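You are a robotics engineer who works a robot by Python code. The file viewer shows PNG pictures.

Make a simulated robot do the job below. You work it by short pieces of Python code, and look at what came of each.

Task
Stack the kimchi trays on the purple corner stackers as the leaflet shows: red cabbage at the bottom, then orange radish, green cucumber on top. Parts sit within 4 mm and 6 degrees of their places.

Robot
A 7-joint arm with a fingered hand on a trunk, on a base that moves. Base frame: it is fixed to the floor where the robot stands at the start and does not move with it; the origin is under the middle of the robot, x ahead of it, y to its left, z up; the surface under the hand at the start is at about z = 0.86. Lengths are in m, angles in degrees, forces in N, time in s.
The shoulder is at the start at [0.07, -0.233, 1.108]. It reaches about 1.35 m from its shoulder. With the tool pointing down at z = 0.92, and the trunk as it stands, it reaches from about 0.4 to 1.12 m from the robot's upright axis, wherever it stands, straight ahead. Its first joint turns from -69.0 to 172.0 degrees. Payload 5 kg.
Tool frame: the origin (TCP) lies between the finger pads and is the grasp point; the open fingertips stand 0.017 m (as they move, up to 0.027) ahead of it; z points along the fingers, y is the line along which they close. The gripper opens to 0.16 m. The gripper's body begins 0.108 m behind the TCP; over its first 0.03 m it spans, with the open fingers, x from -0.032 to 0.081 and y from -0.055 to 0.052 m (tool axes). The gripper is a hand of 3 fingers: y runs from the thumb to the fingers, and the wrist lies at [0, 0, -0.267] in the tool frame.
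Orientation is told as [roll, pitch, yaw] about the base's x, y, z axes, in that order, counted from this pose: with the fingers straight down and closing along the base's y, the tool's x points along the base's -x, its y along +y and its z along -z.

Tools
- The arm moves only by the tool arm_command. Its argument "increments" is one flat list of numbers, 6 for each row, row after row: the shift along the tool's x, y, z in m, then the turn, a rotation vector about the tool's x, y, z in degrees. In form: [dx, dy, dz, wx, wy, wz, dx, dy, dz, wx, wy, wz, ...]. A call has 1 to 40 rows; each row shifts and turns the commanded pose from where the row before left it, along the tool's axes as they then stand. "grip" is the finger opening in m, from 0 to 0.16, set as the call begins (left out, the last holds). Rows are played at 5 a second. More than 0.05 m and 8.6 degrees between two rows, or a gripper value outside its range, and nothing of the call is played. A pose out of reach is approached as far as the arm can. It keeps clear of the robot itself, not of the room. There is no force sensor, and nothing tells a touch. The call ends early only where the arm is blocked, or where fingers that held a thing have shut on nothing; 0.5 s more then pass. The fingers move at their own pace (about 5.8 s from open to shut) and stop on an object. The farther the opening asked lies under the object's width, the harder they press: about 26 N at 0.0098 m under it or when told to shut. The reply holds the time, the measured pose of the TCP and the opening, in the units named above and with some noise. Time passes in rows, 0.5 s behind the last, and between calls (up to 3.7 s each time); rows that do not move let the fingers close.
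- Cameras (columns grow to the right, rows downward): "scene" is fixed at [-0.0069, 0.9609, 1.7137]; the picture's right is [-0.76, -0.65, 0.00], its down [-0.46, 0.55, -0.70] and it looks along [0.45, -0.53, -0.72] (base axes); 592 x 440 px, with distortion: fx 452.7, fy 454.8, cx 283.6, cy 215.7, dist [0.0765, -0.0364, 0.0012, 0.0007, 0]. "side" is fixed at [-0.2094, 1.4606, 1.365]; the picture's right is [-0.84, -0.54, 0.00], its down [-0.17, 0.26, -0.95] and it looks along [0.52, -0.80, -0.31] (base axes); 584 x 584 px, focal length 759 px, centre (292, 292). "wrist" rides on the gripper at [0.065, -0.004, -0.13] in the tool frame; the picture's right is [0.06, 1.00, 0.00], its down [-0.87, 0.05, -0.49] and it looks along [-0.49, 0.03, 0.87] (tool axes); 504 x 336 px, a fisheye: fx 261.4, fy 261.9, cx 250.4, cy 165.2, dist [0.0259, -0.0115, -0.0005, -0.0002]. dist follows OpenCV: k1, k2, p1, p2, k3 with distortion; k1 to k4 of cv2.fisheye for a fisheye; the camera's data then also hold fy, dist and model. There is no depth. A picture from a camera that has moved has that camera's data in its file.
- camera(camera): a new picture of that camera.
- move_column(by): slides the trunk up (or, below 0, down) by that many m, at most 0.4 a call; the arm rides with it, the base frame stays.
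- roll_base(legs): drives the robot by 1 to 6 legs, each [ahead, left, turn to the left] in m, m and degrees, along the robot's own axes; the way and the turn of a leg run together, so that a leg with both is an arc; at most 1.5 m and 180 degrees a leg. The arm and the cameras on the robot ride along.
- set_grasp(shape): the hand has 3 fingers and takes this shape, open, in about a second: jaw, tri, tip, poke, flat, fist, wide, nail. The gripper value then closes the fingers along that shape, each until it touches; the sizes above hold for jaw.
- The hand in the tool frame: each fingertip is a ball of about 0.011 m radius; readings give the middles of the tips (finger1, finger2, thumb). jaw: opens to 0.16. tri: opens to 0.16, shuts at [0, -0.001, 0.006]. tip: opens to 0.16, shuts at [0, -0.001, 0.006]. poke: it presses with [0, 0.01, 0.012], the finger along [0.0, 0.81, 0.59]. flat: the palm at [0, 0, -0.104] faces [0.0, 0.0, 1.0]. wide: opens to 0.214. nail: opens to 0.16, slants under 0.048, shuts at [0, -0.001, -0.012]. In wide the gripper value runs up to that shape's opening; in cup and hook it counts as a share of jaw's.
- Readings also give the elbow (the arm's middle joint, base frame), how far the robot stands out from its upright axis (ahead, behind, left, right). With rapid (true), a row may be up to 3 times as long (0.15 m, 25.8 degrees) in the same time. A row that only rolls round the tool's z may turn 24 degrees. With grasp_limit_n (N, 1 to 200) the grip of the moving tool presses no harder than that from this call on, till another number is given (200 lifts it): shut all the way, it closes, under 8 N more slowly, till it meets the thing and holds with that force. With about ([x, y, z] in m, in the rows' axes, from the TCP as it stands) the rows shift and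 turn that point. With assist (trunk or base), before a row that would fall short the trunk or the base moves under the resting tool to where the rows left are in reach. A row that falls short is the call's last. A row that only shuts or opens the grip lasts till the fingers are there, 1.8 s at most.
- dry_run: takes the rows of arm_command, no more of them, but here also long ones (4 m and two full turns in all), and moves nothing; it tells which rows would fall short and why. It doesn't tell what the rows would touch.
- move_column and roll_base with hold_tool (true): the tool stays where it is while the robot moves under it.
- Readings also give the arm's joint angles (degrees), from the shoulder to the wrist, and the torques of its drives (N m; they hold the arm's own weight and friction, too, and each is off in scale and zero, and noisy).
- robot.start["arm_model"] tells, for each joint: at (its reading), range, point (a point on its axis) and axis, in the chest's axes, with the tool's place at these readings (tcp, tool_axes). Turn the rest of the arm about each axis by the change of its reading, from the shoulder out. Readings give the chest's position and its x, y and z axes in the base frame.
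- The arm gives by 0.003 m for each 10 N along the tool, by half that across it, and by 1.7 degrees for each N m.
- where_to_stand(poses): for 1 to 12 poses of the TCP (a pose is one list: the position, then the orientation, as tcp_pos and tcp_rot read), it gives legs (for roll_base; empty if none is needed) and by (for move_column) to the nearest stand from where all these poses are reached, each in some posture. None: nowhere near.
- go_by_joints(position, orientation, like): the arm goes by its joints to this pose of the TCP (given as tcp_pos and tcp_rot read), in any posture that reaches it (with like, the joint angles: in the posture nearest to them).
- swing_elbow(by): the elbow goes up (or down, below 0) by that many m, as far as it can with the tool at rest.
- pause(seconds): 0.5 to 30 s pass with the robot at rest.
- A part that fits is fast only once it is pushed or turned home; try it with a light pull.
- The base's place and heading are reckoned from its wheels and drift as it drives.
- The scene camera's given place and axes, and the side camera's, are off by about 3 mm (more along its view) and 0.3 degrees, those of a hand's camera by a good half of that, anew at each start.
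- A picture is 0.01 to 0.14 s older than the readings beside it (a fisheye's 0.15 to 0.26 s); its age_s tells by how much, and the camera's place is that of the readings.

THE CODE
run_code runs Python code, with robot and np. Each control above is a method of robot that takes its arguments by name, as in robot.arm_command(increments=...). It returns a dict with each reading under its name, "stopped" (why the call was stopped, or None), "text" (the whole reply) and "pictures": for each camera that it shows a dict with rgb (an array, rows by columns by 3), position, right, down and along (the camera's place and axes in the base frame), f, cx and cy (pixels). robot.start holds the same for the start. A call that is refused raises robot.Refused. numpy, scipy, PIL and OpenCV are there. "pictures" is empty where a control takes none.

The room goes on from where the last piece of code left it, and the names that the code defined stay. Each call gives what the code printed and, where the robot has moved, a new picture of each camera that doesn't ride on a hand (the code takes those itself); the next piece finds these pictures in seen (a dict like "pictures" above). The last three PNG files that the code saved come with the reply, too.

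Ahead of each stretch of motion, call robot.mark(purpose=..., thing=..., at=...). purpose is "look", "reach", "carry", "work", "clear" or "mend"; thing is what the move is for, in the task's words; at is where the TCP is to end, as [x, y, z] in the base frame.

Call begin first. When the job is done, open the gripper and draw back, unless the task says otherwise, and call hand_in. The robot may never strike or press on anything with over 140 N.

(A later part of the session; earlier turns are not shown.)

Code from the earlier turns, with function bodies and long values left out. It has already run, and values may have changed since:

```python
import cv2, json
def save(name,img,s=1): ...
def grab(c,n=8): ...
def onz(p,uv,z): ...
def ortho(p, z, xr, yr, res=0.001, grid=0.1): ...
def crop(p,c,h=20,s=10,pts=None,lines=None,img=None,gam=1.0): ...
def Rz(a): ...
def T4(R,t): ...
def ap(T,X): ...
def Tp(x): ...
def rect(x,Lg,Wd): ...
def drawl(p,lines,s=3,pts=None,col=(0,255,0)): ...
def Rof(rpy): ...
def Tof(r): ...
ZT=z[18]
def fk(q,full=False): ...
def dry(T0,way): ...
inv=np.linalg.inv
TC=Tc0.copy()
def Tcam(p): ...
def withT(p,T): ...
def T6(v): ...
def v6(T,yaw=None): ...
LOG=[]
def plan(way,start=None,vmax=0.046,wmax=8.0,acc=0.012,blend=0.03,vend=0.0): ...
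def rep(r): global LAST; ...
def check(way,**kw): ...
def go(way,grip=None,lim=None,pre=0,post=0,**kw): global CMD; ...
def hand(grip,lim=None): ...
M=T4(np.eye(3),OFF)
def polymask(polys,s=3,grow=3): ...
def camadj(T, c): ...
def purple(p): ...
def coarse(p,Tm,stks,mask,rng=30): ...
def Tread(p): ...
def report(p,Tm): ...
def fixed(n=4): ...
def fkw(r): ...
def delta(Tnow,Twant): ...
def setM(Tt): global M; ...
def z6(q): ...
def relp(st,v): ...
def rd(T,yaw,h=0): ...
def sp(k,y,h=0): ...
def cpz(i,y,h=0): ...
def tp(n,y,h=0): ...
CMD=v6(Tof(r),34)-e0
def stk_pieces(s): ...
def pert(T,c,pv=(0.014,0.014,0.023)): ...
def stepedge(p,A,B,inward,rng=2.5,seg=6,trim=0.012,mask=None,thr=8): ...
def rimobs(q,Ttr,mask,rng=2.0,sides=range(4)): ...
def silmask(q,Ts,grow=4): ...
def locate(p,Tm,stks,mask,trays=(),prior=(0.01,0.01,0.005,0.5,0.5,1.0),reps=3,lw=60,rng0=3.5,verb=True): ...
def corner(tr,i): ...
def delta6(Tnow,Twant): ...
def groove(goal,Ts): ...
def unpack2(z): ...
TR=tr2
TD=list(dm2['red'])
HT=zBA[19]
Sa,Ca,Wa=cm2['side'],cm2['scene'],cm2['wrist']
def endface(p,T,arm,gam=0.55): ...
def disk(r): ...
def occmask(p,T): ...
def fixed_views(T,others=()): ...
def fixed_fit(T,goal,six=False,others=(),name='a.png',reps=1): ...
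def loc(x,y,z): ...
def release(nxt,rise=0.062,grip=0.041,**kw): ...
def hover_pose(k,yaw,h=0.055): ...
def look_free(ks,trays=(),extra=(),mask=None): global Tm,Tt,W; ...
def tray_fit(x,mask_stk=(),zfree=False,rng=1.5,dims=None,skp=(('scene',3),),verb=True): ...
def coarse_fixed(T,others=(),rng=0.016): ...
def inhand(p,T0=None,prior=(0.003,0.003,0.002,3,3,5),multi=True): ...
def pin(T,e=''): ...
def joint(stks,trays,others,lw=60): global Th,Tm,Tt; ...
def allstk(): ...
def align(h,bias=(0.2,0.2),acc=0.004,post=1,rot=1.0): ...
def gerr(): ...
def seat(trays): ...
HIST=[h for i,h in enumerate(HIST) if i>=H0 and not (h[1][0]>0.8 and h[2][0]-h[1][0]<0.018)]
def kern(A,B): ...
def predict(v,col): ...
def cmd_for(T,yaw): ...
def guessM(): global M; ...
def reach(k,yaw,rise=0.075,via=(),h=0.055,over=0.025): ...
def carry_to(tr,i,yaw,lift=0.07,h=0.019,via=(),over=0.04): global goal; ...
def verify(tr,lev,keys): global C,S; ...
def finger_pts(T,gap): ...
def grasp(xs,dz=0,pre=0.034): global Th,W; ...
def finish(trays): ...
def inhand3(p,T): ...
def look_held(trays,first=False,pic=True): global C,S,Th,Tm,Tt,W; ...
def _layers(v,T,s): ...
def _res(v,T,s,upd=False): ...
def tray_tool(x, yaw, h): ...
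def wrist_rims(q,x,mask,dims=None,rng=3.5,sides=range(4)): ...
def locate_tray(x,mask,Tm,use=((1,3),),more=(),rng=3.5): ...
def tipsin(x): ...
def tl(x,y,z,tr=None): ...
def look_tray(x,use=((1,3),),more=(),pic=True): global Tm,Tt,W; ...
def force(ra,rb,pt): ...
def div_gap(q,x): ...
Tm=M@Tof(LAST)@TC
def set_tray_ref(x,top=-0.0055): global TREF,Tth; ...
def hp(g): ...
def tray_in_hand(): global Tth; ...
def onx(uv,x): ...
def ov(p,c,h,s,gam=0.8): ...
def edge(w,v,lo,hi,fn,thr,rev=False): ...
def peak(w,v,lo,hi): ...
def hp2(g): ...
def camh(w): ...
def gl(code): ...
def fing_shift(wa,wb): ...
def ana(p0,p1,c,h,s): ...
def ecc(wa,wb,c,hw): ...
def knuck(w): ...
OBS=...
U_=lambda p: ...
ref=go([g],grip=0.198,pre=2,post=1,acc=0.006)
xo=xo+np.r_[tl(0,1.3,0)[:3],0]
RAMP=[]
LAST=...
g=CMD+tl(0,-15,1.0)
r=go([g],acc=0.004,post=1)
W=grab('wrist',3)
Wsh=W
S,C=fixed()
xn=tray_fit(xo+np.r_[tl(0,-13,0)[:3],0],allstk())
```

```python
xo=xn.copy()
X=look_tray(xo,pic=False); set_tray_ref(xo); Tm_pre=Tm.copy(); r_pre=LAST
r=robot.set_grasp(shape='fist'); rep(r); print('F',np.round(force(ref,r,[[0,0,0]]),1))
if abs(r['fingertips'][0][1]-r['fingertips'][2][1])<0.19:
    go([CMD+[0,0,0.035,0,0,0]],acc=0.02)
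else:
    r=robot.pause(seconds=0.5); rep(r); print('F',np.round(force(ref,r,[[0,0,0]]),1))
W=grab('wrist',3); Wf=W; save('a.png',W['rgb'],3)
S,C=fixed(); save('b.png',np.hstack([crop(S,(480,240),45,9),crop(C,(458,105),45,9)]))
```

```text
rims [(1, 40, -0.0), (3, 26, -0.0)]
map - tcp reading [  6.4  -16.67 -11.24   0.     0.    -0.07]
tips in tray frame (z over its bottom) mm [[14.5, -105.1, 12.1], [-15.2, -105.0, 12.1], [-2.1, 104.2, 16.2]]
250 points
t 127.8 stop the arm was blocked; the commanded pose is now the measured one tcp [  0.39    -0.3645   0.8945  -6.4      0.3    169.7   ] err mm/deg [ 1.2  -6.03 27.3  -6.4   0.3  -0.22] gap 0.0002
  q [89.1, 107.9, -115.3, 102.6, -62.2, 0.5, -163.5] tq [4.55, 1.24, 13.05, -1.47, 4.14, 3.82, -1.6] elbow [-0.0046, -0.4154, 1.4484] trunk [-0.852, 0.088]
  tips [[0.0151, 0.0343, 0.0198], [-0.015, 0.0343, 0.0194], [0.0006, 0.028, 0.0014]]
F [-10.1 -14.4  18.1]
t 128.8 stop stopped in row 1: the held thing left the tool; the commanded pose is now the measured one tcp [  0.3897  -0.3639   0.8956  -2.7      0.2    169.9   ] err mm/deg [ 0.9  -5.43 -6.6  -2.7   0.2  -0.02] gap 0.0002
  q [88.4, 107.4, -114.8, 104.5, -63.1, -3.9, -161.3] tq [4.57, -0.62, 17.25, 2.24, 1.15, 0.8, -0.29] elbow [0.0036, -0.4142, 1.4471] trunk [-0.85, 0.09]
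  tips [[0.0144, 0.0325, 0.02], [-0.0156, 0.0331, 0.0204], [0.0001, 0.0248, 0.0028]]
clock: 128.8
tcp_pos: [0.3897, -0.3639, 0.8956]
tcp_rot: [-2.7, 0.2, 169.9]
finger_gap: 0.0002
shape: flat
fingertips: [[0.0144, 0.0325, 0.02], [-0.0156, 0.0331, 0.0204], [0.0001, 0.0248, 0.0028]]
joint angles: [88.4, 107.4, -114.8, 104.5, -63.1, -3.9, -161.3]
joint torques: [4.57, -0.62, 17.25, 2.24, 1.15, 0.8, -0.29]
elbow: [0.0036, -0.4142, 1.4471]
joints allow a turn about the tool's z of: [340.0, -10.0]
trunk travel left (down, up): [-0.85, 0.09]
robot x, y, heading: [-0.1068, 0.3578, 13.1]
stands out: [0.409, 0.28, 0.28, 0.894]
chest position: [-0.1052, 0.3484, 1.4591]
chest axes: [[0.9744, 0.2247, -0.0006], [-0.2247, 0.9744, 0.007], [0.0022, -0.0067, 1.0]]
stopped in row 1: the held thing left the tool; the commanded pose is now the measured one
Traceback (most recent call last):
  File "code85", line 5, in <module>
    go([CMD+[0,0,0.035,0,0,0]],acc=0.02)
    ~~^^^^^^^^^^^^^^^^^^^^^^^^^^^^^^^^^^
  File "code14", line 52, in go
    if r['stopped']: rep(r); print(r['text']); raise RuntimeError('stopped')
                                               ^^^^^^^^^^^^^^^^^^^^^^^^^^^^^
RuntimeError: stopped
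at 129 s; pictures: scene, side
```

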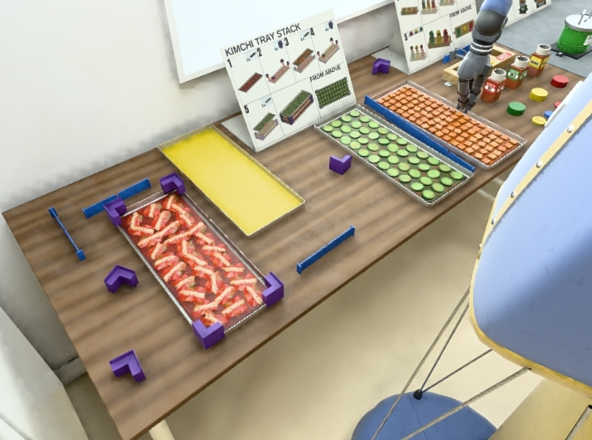

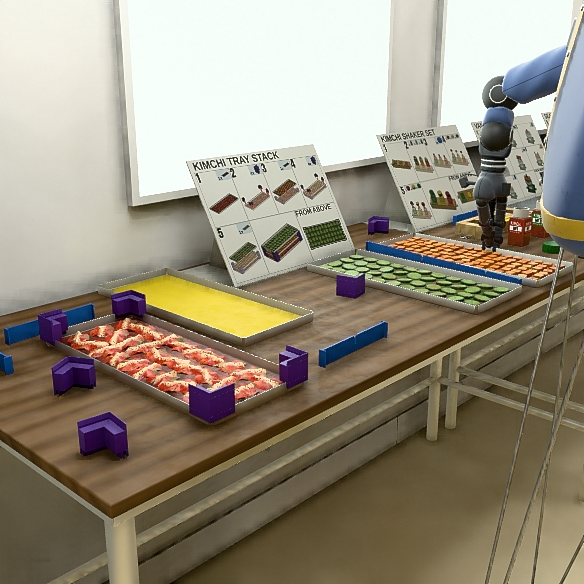

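```python
S_old,C_old=S,C
S,C=fixed(); W=grab('wrist',4); Wf=W; save('a.png',W['rgb'],3)
save('b.png',cv2.resize(C['rgb'][40:220,300:580],None,fx=5.5,fy=5.5,interpolation=cv2.INTER_CUBIC))
save('c.png',cv2.resize(S['rgb'][180:325,295:584],None,fx=5.5,fy=5.5,interpolation=cv2.INTER_CUBIC))
print(LOG[-2][1]['text'])
```

```text
clock: 127.8
tcp_pos: [0.39, -0.3645, 0.8945]
tcp_rot: [-6.4, 0.3, 169.7]
finger_gap: 0.0002
shape: flat
fingertips: [[0.0151, 0.0343, 0.0198], [-0.015, 0.0343, 0.0194], [0.0006, 0.028, 0.0014]]
joint angles: [89.1, 107.9, -115.3, 102.6, -62.2, 0.5, -163.5]
joint torques: [4.55, 1.24, 13.05, -1.47, 4.14, 3.82, -1.6]
elbow: [-0.0046, -0.4154, 1.4484]
trunk travel left (down, up): [-0.852, 0.088]
robot x, y, heading: [-0.1069, 0.3578, 13.1]
stands out: [0.403, 0.28, 0.28, 0.911]
chest position: [-0.1079, 0.3463, 1.4583]
chest axes: [[0.9742, 0.2255, 0.0012], [-0.2255, 0.9742, 0.007], [0.0004, -0.0071, 1.0]]
stopped: the arm was blocked; the commanded pose is now the measured one
at 129 s; pictures: a.png, b.png, c.png
```

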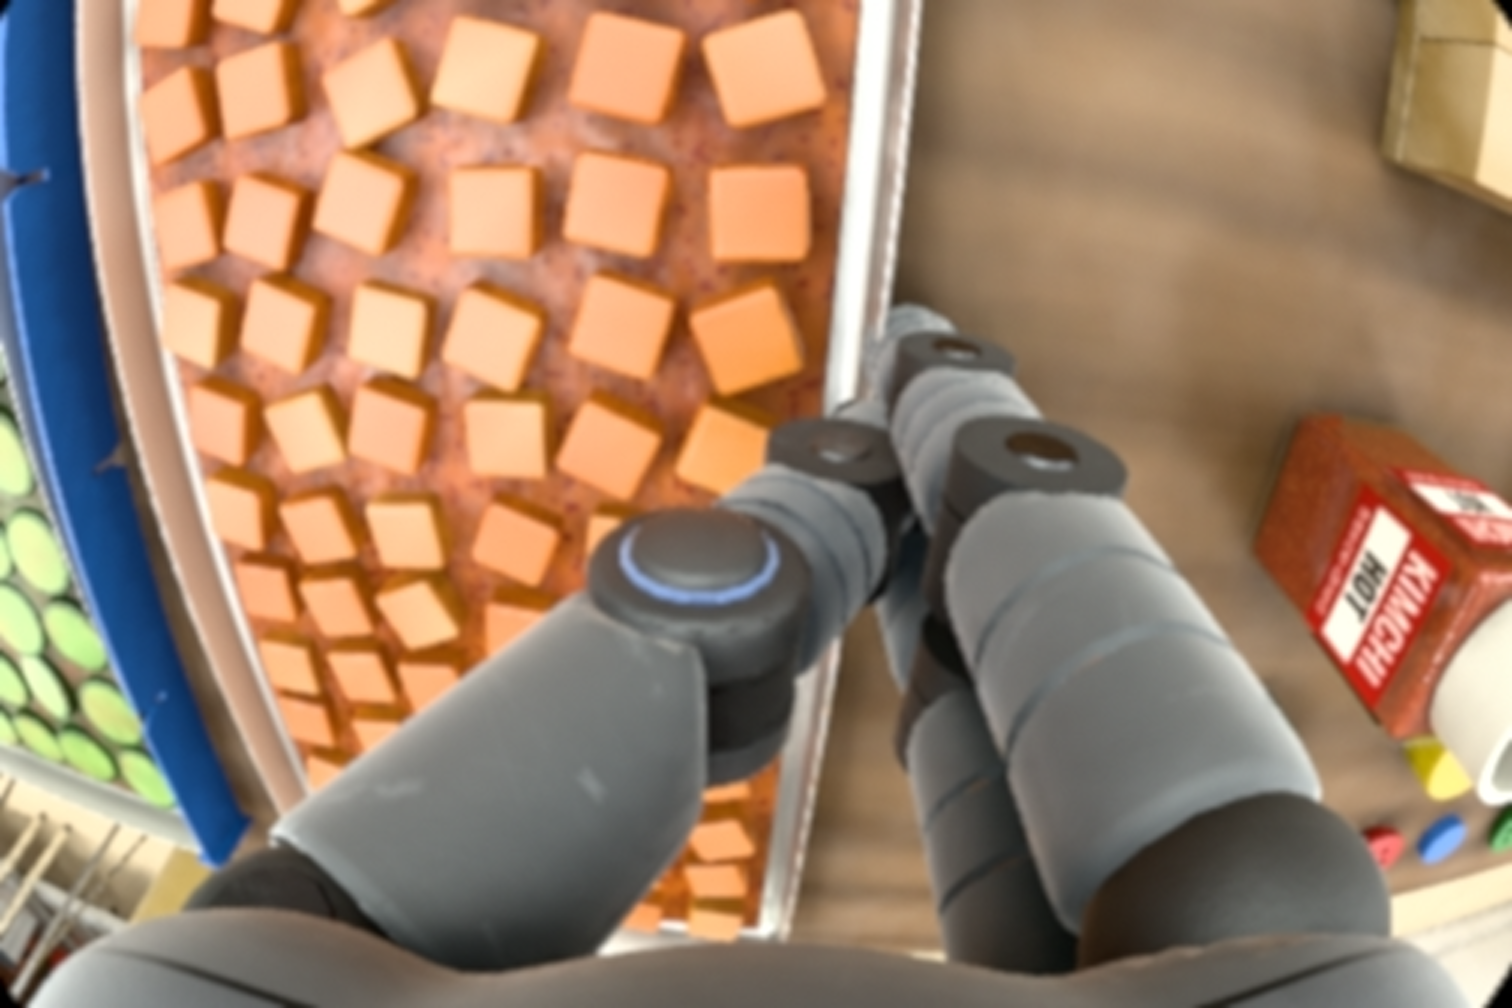

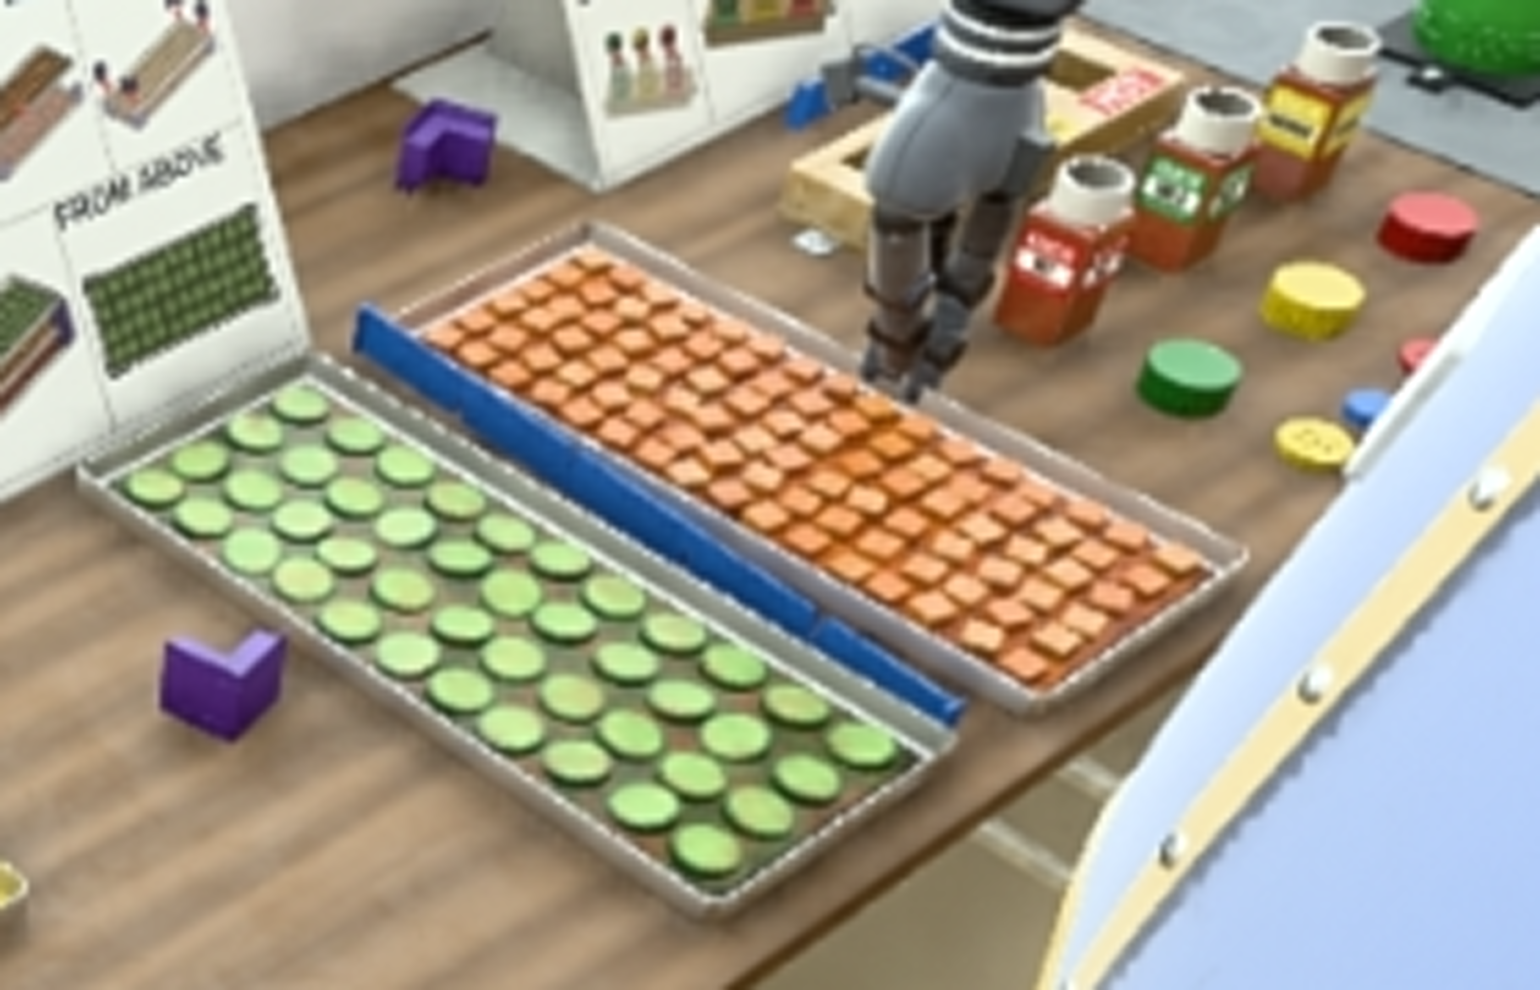

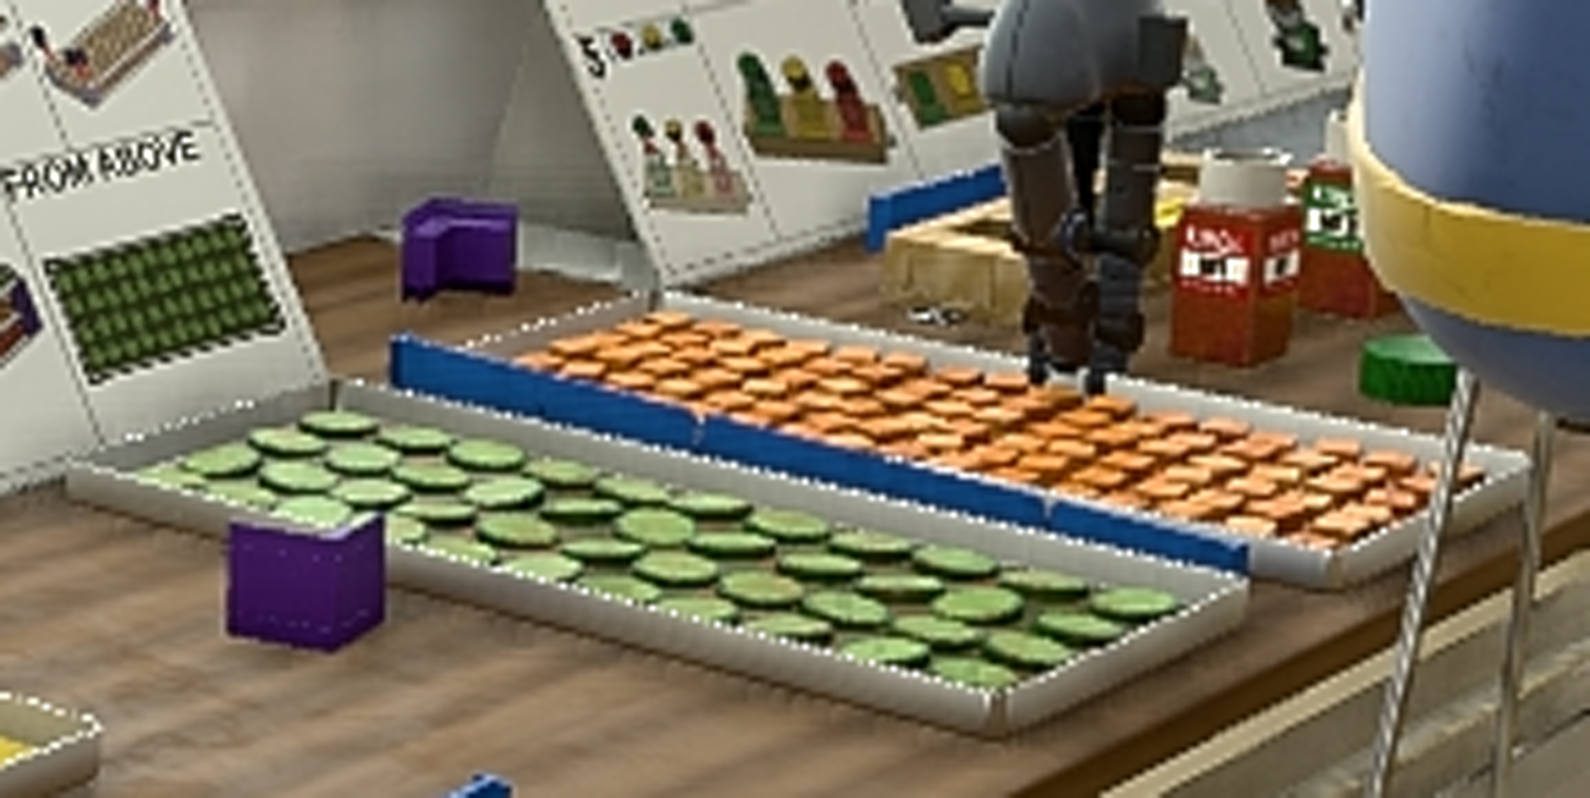

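```python
print(TR)
xo_prev=xo.copy()
xn=tray_fit(xo+np.r_[tl(0,62,0)[:3],0],allstk(),rng=4); xn=tray_fit(xn,allstk()); print('org',xn)
xg=tray_fit(TR['grn'],allstk()); print('grn',xg)
Ca2=dict(C); Ca2['rgb']=Ca['rgb']; Sa2=dict(S); Sa2['rgb']=Sa['rgb']
save('a.png',np.vstack([np.hstack([crop(p,(375,100),18,16),crop(p,(482,164),18,16)]) for p in (Ca2,C)]))
save('b.png',crop(C,(420,130),115,6,lines=[rect(xn,*TD),rect(xg,*TD)]))
```

```text
{'red': array([  0.6161,   0.5806,   0.8682, -10.6857]), 'yel': array([ 0.7562,  0.32  ,  0.8682, -9.9662]), 'grn': array([  0.463 ,  -0.071 ,   0.8682, -10.6255]), 'org': array([  0.399 ,  -0.358 ,   0.8682, -10.6018])}
tray change mm/deg [ 1.3  -1.55 -0.   -0.1 ] [('si', 0, 6, 0.09), ('si', 1, 23, 0.07), ('si', 2, 5, 0.22), ('si', 3, 13, 0.25), ('sc', 0, 6, -0.0), ('sc', 1, 20, -0.06), ('sc', 2, 6, -0.07)]
tray change mm/deg [-0.   -0.01 -0.    0.  ] [('si', 0, 6, 0.05), ('si', 1, 24, 0.1), ('si', 2, 5, 0.18), ('si', 3, 13, 0.19), ('sc', 0, 6, 0.0), ('sc', 1, 20, -0.08), ('sc', 2, 6, -0.09)]
org [  0.4102  -0.3098   0.8682 -10.3811]
tray change mm/deg [0.41 0.76 0.   0.07] [('si', 0, 7, -0.21), ('si', 1, 26, 0.09), ('si', 2, 7, -0.07), ('si', 3, 22, 0.31), ('sc', 0, 7, -0.01), ('sc', 1, 21, 0.09), ('sc', 2, 7, -0.08)]
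grn [  0.4634  -0.0703   0.8682 -10.554 ]
at 129 s; pictures: a.png, b.png
```

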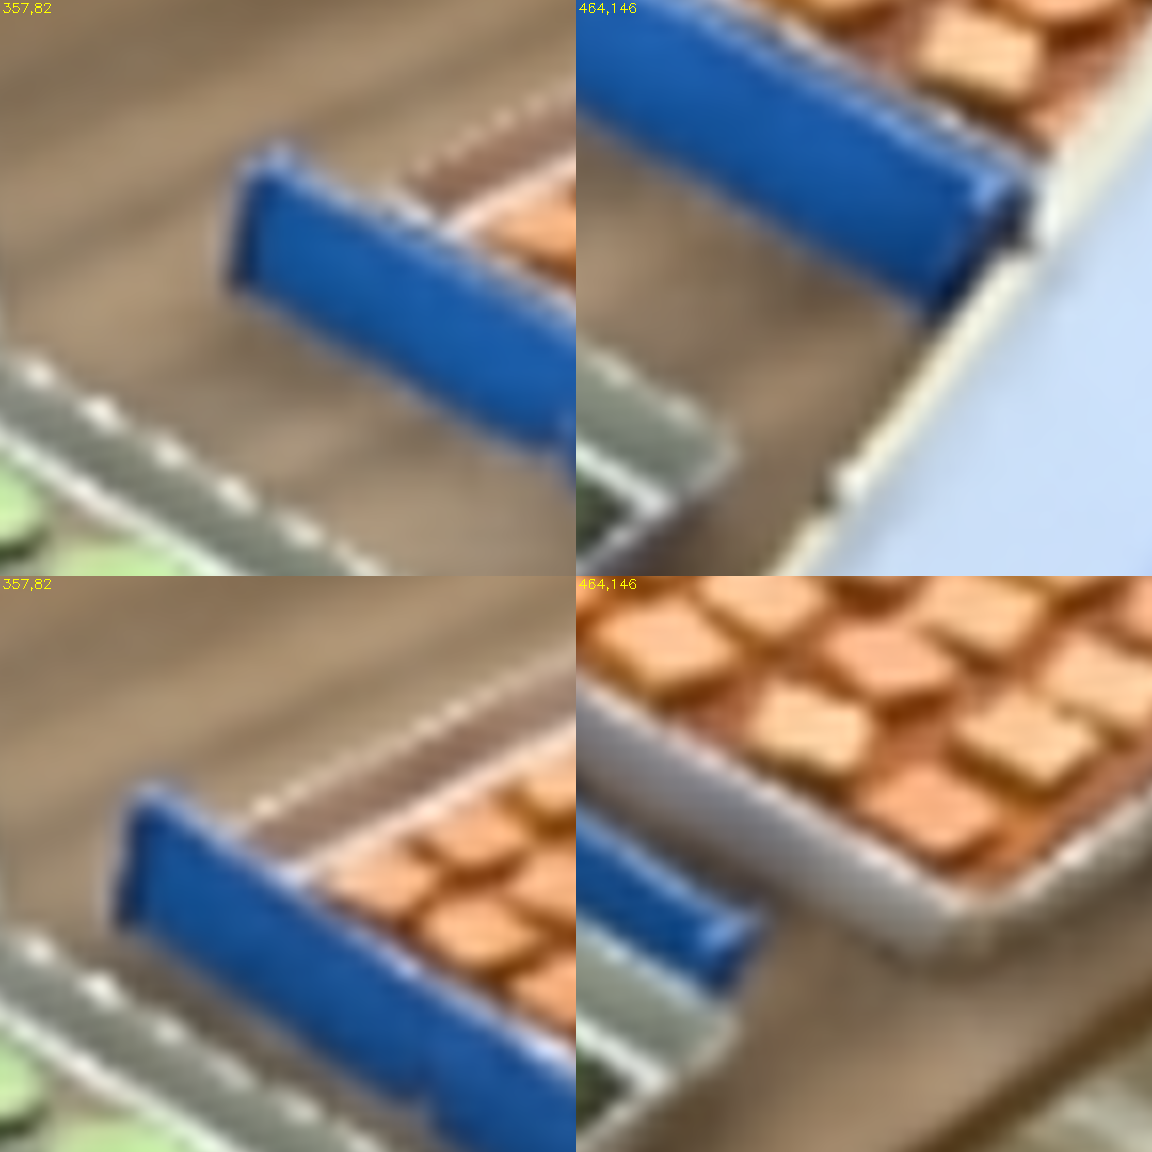

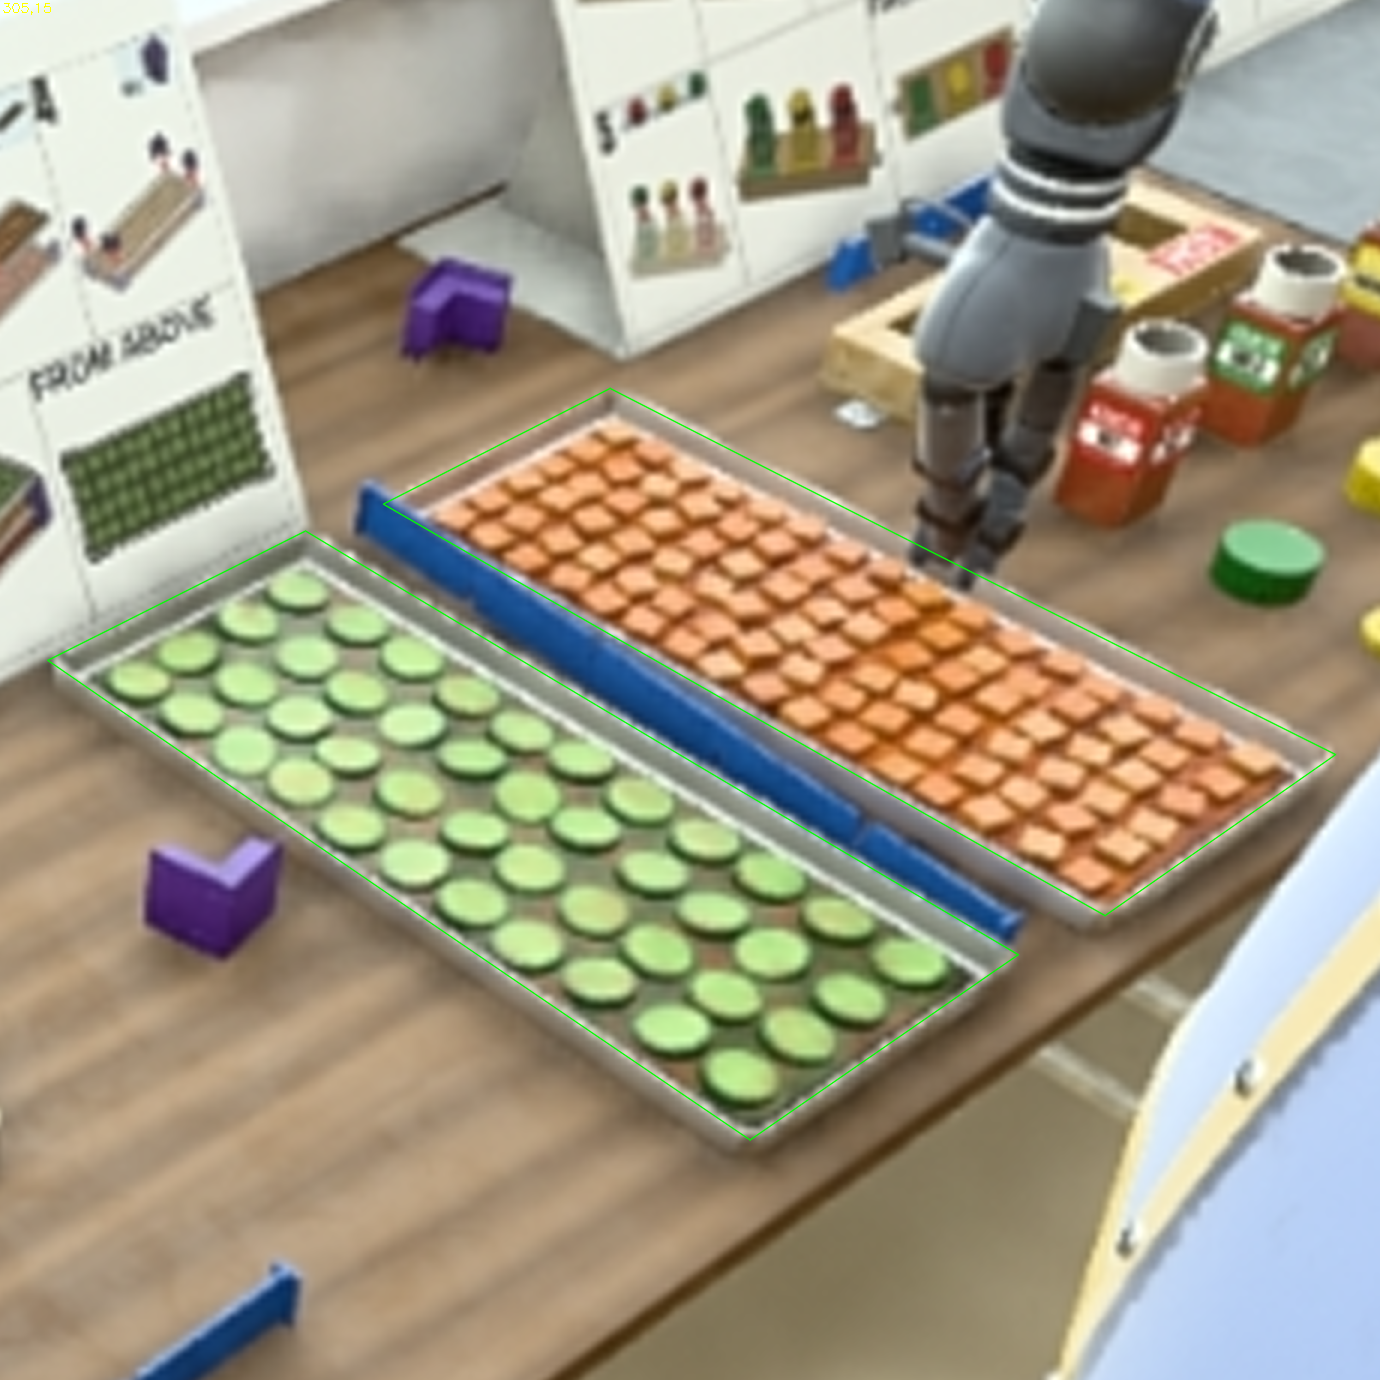

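```python
DV0=onz(C,[(373.25,91.8),(489.5,157.1)],ZT+0.031); DV1=onz(C,[(365.6,95.5),(472.8,167.75)],ZT+0.031)
print('divider ends at start',np.round(DV0,4).tolist(),'now',np.round(DV1,4).tolist(),'shift mm',np.round(np.linalg.norm(DV1-DV0,axis=1)*1e3,1),'middle',np.linalg.norm((DV1-DV0).mean(0))*1e3)
xo=xn.copy()
CMD=v6(Tof(LAST),170.).copy(); print('CMD',CMD)
# camera pose for Wf from the rims
mk=np.ones((336,504),bool); mk[95:,270:450]=False; mk[160:,60:300]=False
W=Wf; Tf=locate_tray(xo,mk,M@Tof(LAST)@TC,((1,3),),rng=5)
qa=withT(Wsh,inv(Tp(xo_prev))@Tm_pre); qb=withT(Wf,inv(Tp(xo))@Tf)
def orth(p,z,xr=(-0.08,0.08),yr=(-0.1,0.1),res=0.0004): return ortho(p,z,xr,yr,res,0)
best=[]
for z in np.arange(-0.020,0.001,0.001):
    a=cv2.cvtColor(orth(qa,z,(0.0,0.07),(-0.06,0.06)),cv2.COLOR_RGB2GRAY).astype(float); b=cv2.cvtColor(orth(qb,z,(0.0,0.07),(-0.06,0.06)),cv2.COLOR_RGB2GRAY).astype(float)
    m=cv2.matchTemplate(b.astype(np.float32),a[12:-12].astype(np.float32),cv2.TM_CCOEFF_NORMED); best.append((round((z+HT)*1e3,1),round(float(m.max()),3),int(m.argmax())-12))
print(HT,best)
save('a.png',np.vstack([orth(qa,-0.006),orth(qb,-0.006)]),2)
save('c.png',drawl(withT(Wf,Tf),[rect(xo,*TD),rect(xg,*TD)],2))
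```

```text
divider ends at start [[0.6558, -0.2857, 0.8797], [0.214, -0.2016, 0.8797]] now [[0.663, -0.2501, 0.8797], [0.2294, -0.1283, 0.8797]] shift mm [36.3 74.9] middle 55.62219930644677
CMD [  0.3897  -0.3639   0.8956  -2.7      0.2    169.9   ]
rims [(1, 15, 0.01), (3, 31, -0.0)]
0.019485110891864766 [(np.float64(-0.5), 0.101, 7), (np.float64(0.5), 0.137, 7), (np.float64(1.5), 0.177, 6), (np.float64(2.5), 0.223, 6), (np.float64(3.5), 0.276, 5), (np.float64(4.5), 0.335, 5), (np.float64(5.5), 0.4, 4), (np.float64(6.5), 0.469, 4), (np.float64(7.5), 0.539, 4), (np.float64(8.5), 0.609, 4), (np.float64(9.5), 0.676, 3), (np.float64(10.5), 0.737, 3), (np.float64(11.5), 0.789, 3), (np.float64(12.5), 0.83, 3), (np.float64(13.5), 0.855, 4), (np.float64(14.5), 0.861, 4), (np.float64(15.5), 0.847, 4), (np.float64(16.5), 0.815, 4), (np.float64(17.5), 0.769, 4), (np.float64(18.5), 0.714, 4), (np.float64(19.5), 0.653, 5)]
at 129 s; pictures: a.png, c.png
```

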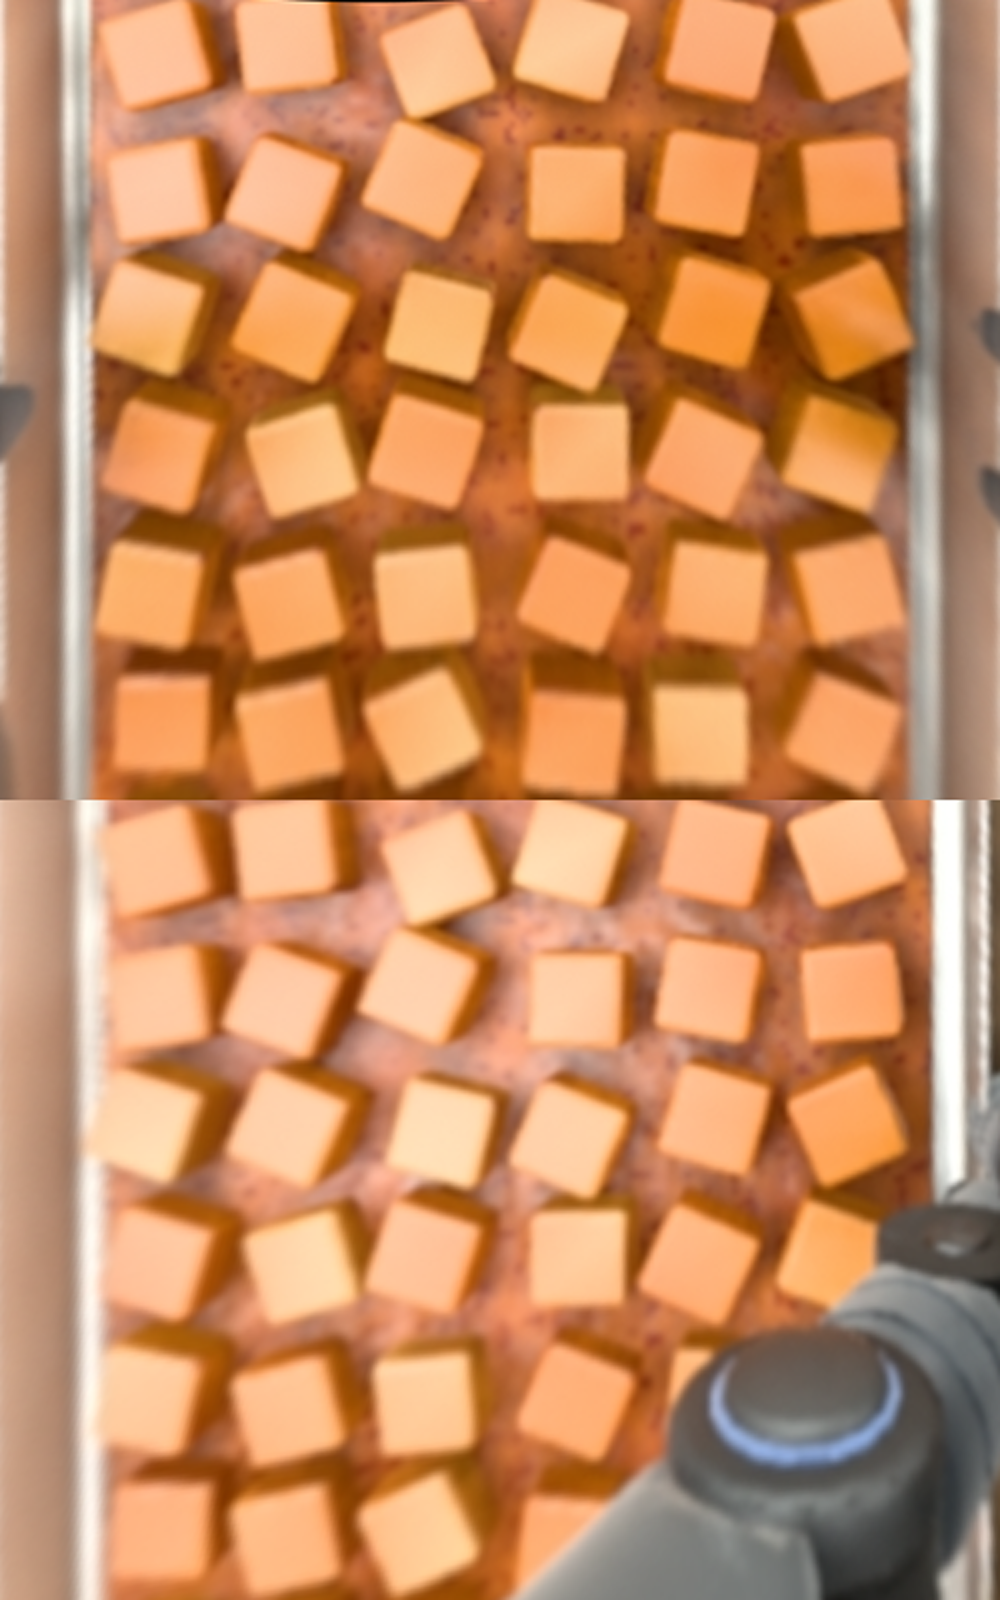

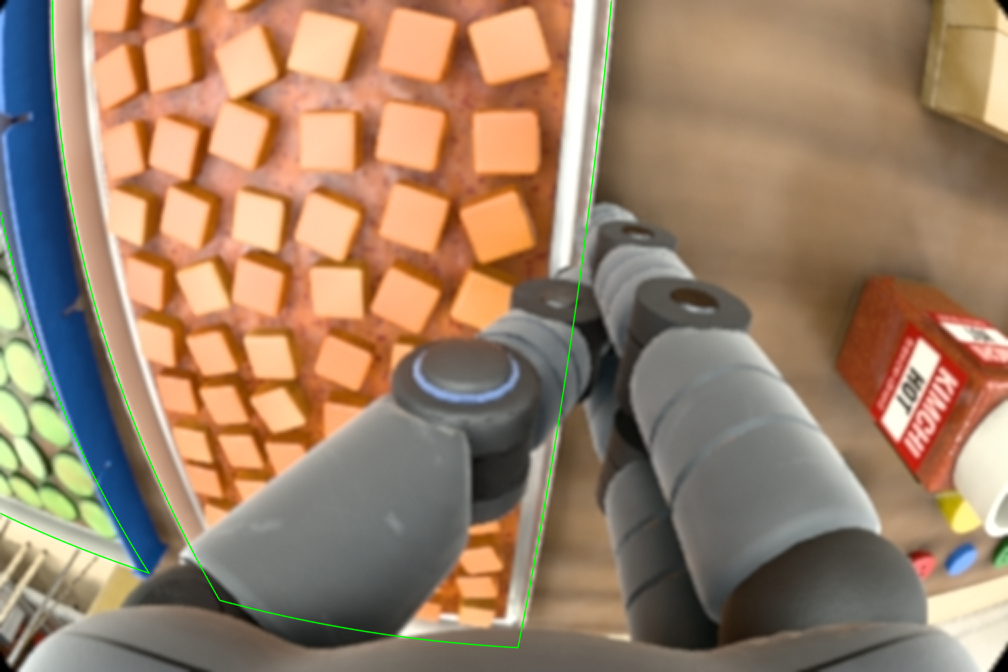

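```python
def inner_pose(x,dx,dyaw,h,tz=0.006,yaw0=180):
    p=np.array([x[0],x[1],ZT+h+tz])+Rz(x[3])@[dx,0,0]; return T4(Rof([0,0,x[3]+yaw0+dyaw]),p)
Tg=inner_pose(xo,-0.004,-4.0,0.040)
print('tips',np.round(ap(inv(Tp(xo))@Tg,np.array([[.015,.087,.006],[-.015,.087,.006],[0,-.087,.006]]))*1e3,1))
g=cmd_for(Tg,170.); print(g)
w1=CMD.copy(); w1[3:5]=0; w1+=tl(0,-2,32); w2=g.copy(); w2[2]=0.932
print(check([w1,w2,g]))
robot.mark(purpose='mend',thing='orange radish tray',at=g[:3].tolist())
r=go([w1,w2],blend=0.015)
r=robot.set_grasp(shape='wide'); rep(r)
ref=go([g],grip=0.146,acc=0.0012,post=3)
X=look_tray(xo)
```

```text
tips [[  4.9 -87.8  20.5]
 [-25.  -85.7  20.5]
 [  2.1  86.8  20.5]]
[  0.4003  -0.2938   0.9029   0.       0.     165.7754]
every row is in reach
6 rows t 130.5 stop None tcp [  0.4012  -0.293    0.9276  -0.1      0.     166.3   ] err mm/deg [ 0.94  0.75 -4.4  -0.1   0.    0.52] gap 0.0002
  q [89.0, 105.4, -111.5, 113.5, -69.1, -8.9, -146.8] tq [9.64, -2.51, 20.68, 3.9, 1.61, 1.39, -0.09] elbow [0.0241, -0.418, 1.4515] trunk [-0.85, 0.09]
  tips [[0.0153, 0.0292, 0.0202], [-0.0152, 0.0297, 0.0193], [-0.0003, 0.0198, 0.0042]]
t 131.4 stop None tcp [  0.4006  -0.2924   0.9295  -0.5      0.2    165.8   ] err mm/deg [ 0.34  1.35 -2.5  -0.5   0.2   0.02] gap 0.2026
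  q [89.2, 105.6, -111.4, 113.4, -69.1, -8.4, -146.6] tq [5.76, 0.83, 16.71, 1.43, -0.06, 0.11, -0.23] elbow [0.0204, -0.4162, 1.4502] trunk [-0.85, 0.09]
  tips [[0.0144, 0.1138, -0.0067], [-0.0151, 0.1162, -0.0081], [-0.0001, -0.1131, -0.0112]]
13 rows t 136.1 stop None tcp [  0.4012  -0.2922   0.9017  -0.5      0.1    165.7   ] err mm/deg [ 0.94  1.55 -1.19 -0.5   0.1  -0.08] gap 0.1443
  q [87.4, 104.2, -113.9, 112.0, -64.7, -9.0, -147.1] tq [4.94, 1.45, 15.98, 2.69, -0.13, -0.11, -0.23] elbow [0.0323, -0.4187, 1.4481] trunk [-0.85, 0.09]
  tips [[0.0153, 0.0819, 0.0074], [-0.0159, 0.0829, 0.0061], [-0.0005, -0.0849, 0.0045]]
rims [(1, 12, -0.05), (3, 21, 0.07)]
map - tcp reading [  9.8  -15.66 -13.73   0.9   -3.72   1.08]
tips in tray frame (z over its bottom) mm [[11.2, -80.6, 31.5], [-19.8, -80.0, 34.8], [3.8, 86.8, 34.2]]
at 136 s; pictures: scene, side, c.png
```

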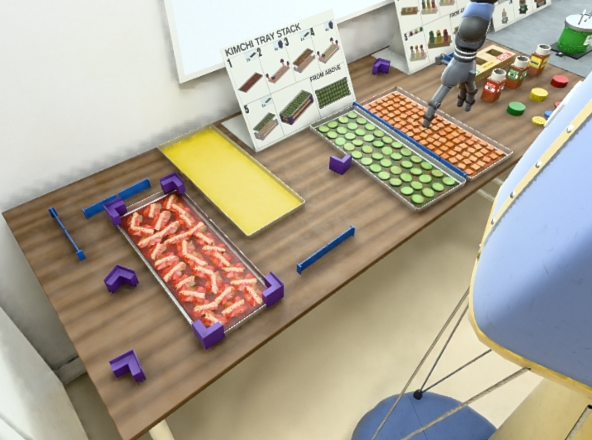

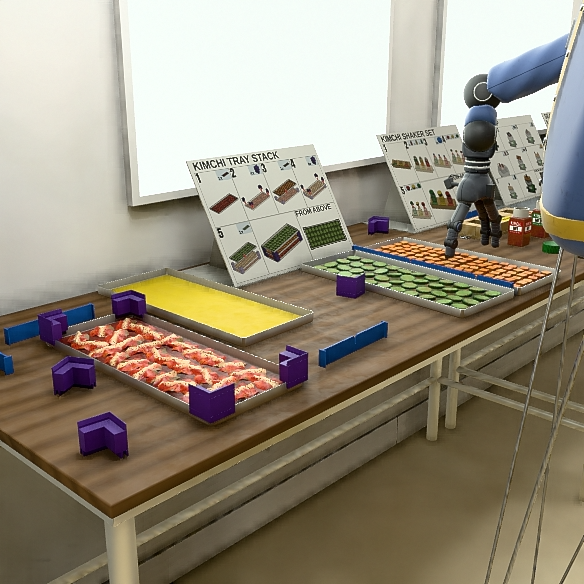

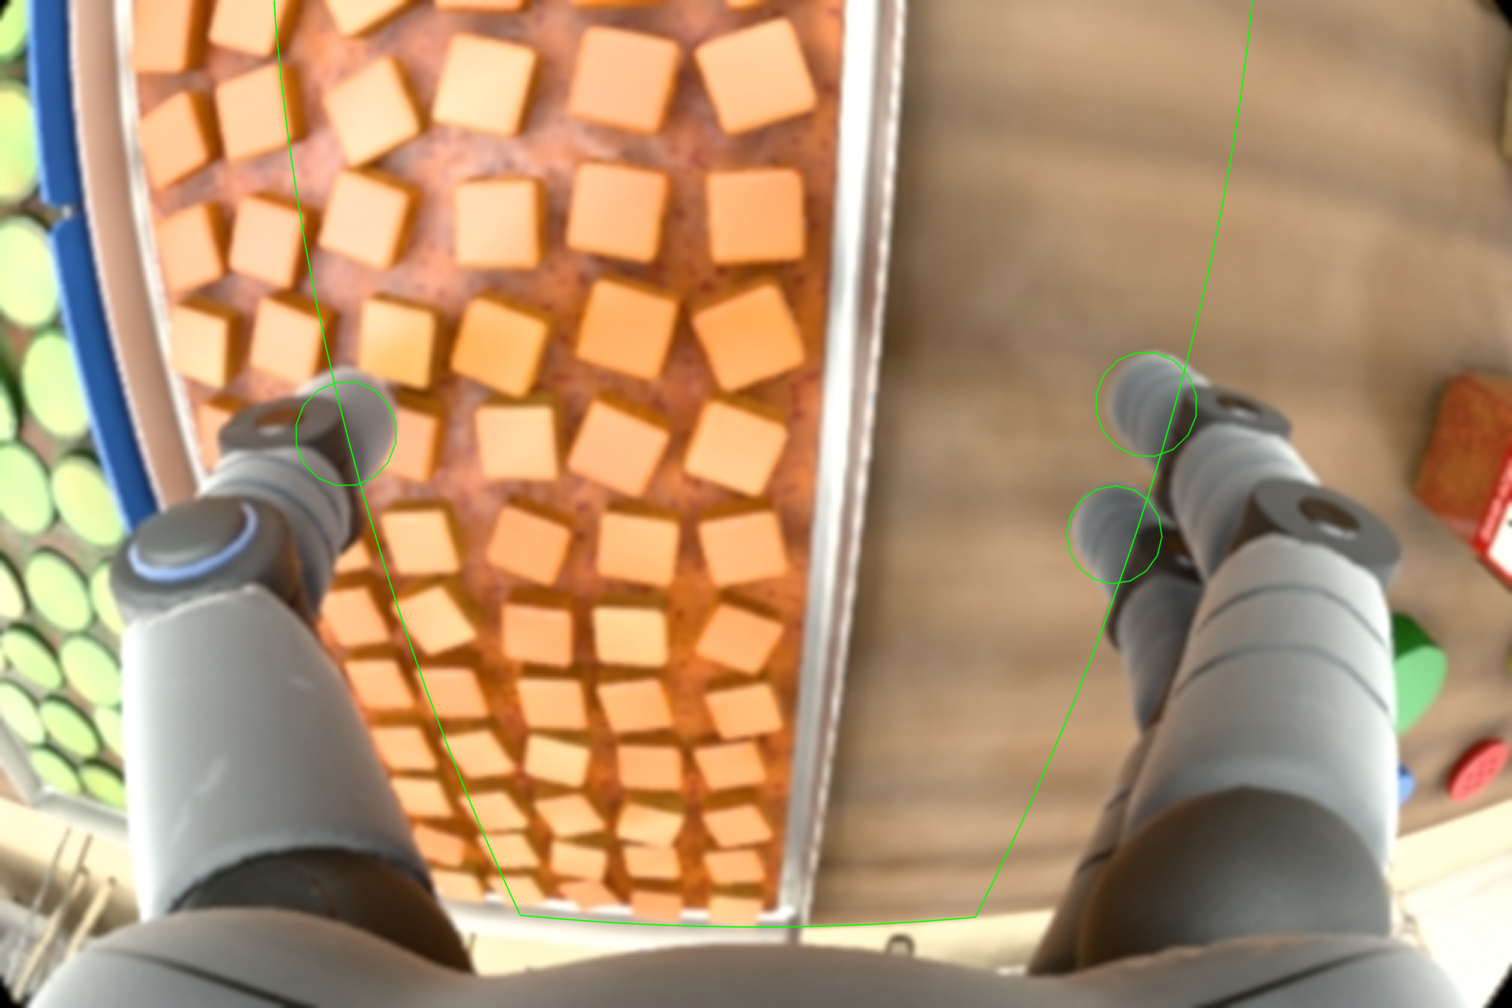

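```python
HIST.pop(); guessM()
print('F at 130.5',np.round(force(LOG[-2][1],LOG[-3][1],[[0,0.02,0.01]]),1), np.array(LOG[-3][1]['joint torques'])-LOG[-2][1]['joint torques'])
def wrench(ra,rb,pt=(0,0,0)):
    A=np.array(rb['chest axes']).T; T,ps,ax=fk(rb['joint angles'],True); P_=ap(T,[pt])[0]
    J=np.c_[np.cross(ax,P_-ps),ax]; w=1/np.array([1.5,1.5,0.8,0.8,0.2,0.2,0.1])
    F=np.linalg.lstsq(J*w[:,None],-(np.array(rb['joint torques'])-ra['joint torques'])*w,rcond=None)[0]; return np.round(A@F[:3],1),np.round(A@F[3:],2)
print('wrench',wrench(LOG[-2][1],LOG[-3][1],(0,0.02,0.01)))
S,C=fixed()
xn=tray_fit(xo+np.r_[tl(0,72,0)[:3],-3.5],allstk(),rng=5); xn=tray_fit(xn,allstk()); print('org',xn)
xg2=tray_fit(xg+np.r_[tl(0,48,0)[:3],-3.5],allstk(),rng=5); xg2=tray_fit(xg2,allstk()); print('grn',xg2)
save('a.png',crop(C,(410,135),115,6,lines=[rect(xn,*TD),rect(xg2,*TD)]))
save('b.png',cv2.resize(S['rgb'][190:335,285:574],None,fx=5.5,fy=5.5,interpolation=cv2.INTER_CUBIC))
save('c.png',cv2.resize(C['rgb'][60:225,290:540],None,fx=6,fy=6,interpolation=cv2.INTER_CUBIC))
```

```text
F at 130.5 [-2.8 -6.1 -6.1] [ 3.88 -3.34  3.97  2.47  1.67  1.28  0.14]
wrench (array([-3.8, -4.7, -6. ]), array([-0.41, -0.35,  0.19]))
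tray change mm/deg [1.66 6.77 0.   0.03] [('si', 0, 6, -0.0), ('si', 1, 9, -0.45), ('si', 2, 6, 0.07), ('si', 3, 26, -0.04), ('sc', 0, 6, 0.06), ('sc', 1, 1, -0.0), ('sc', 2, 7, -0.01)]
tray change mm/deg [-0.13 -0.59 -0.   -0.21] [('si', 0, 6, 0.0), ('si', 1, 13, -0.46), ('si', 2, 7, 0.1), ('si', 3, 26, -0.05), ('sc', 0, 6, -0.0), ('sc', 1, 4, -0.79), ('sc', 2, 7, 0.0)]
org [  0.4247  -0.2328   0.8682 -14.0565]
tray change mm/deg [ -1.   -23.29   0.     0.1 ] [('si', 0, 8, -0.33), ('si', 1, 26, 0.09), ('si', 2, 8, -0.01), ('si', 3, 19, 0.38), ('sc', 0, 7, -0.29), ('sc', 1, 21, 0.14), ('sc', 2, 8, -0.14)]
tray change mm/deg [-0.02  0.    0.   -0.01] [('si', 0, 8, -0.3), ('si', 1, 26, 0.09), ('si', 2, 8, 0.0), ('si', 3, 19, 0.4), ('sc', 0, 7, -0.29), ('sc', 1, 21, 0.09), ('sc', 2, 8, -0.18)]
grn [  0.4711  -0.0463   0.8682 -13.9654]
at 136 s; pictures: a.png, b.png, c.png
```

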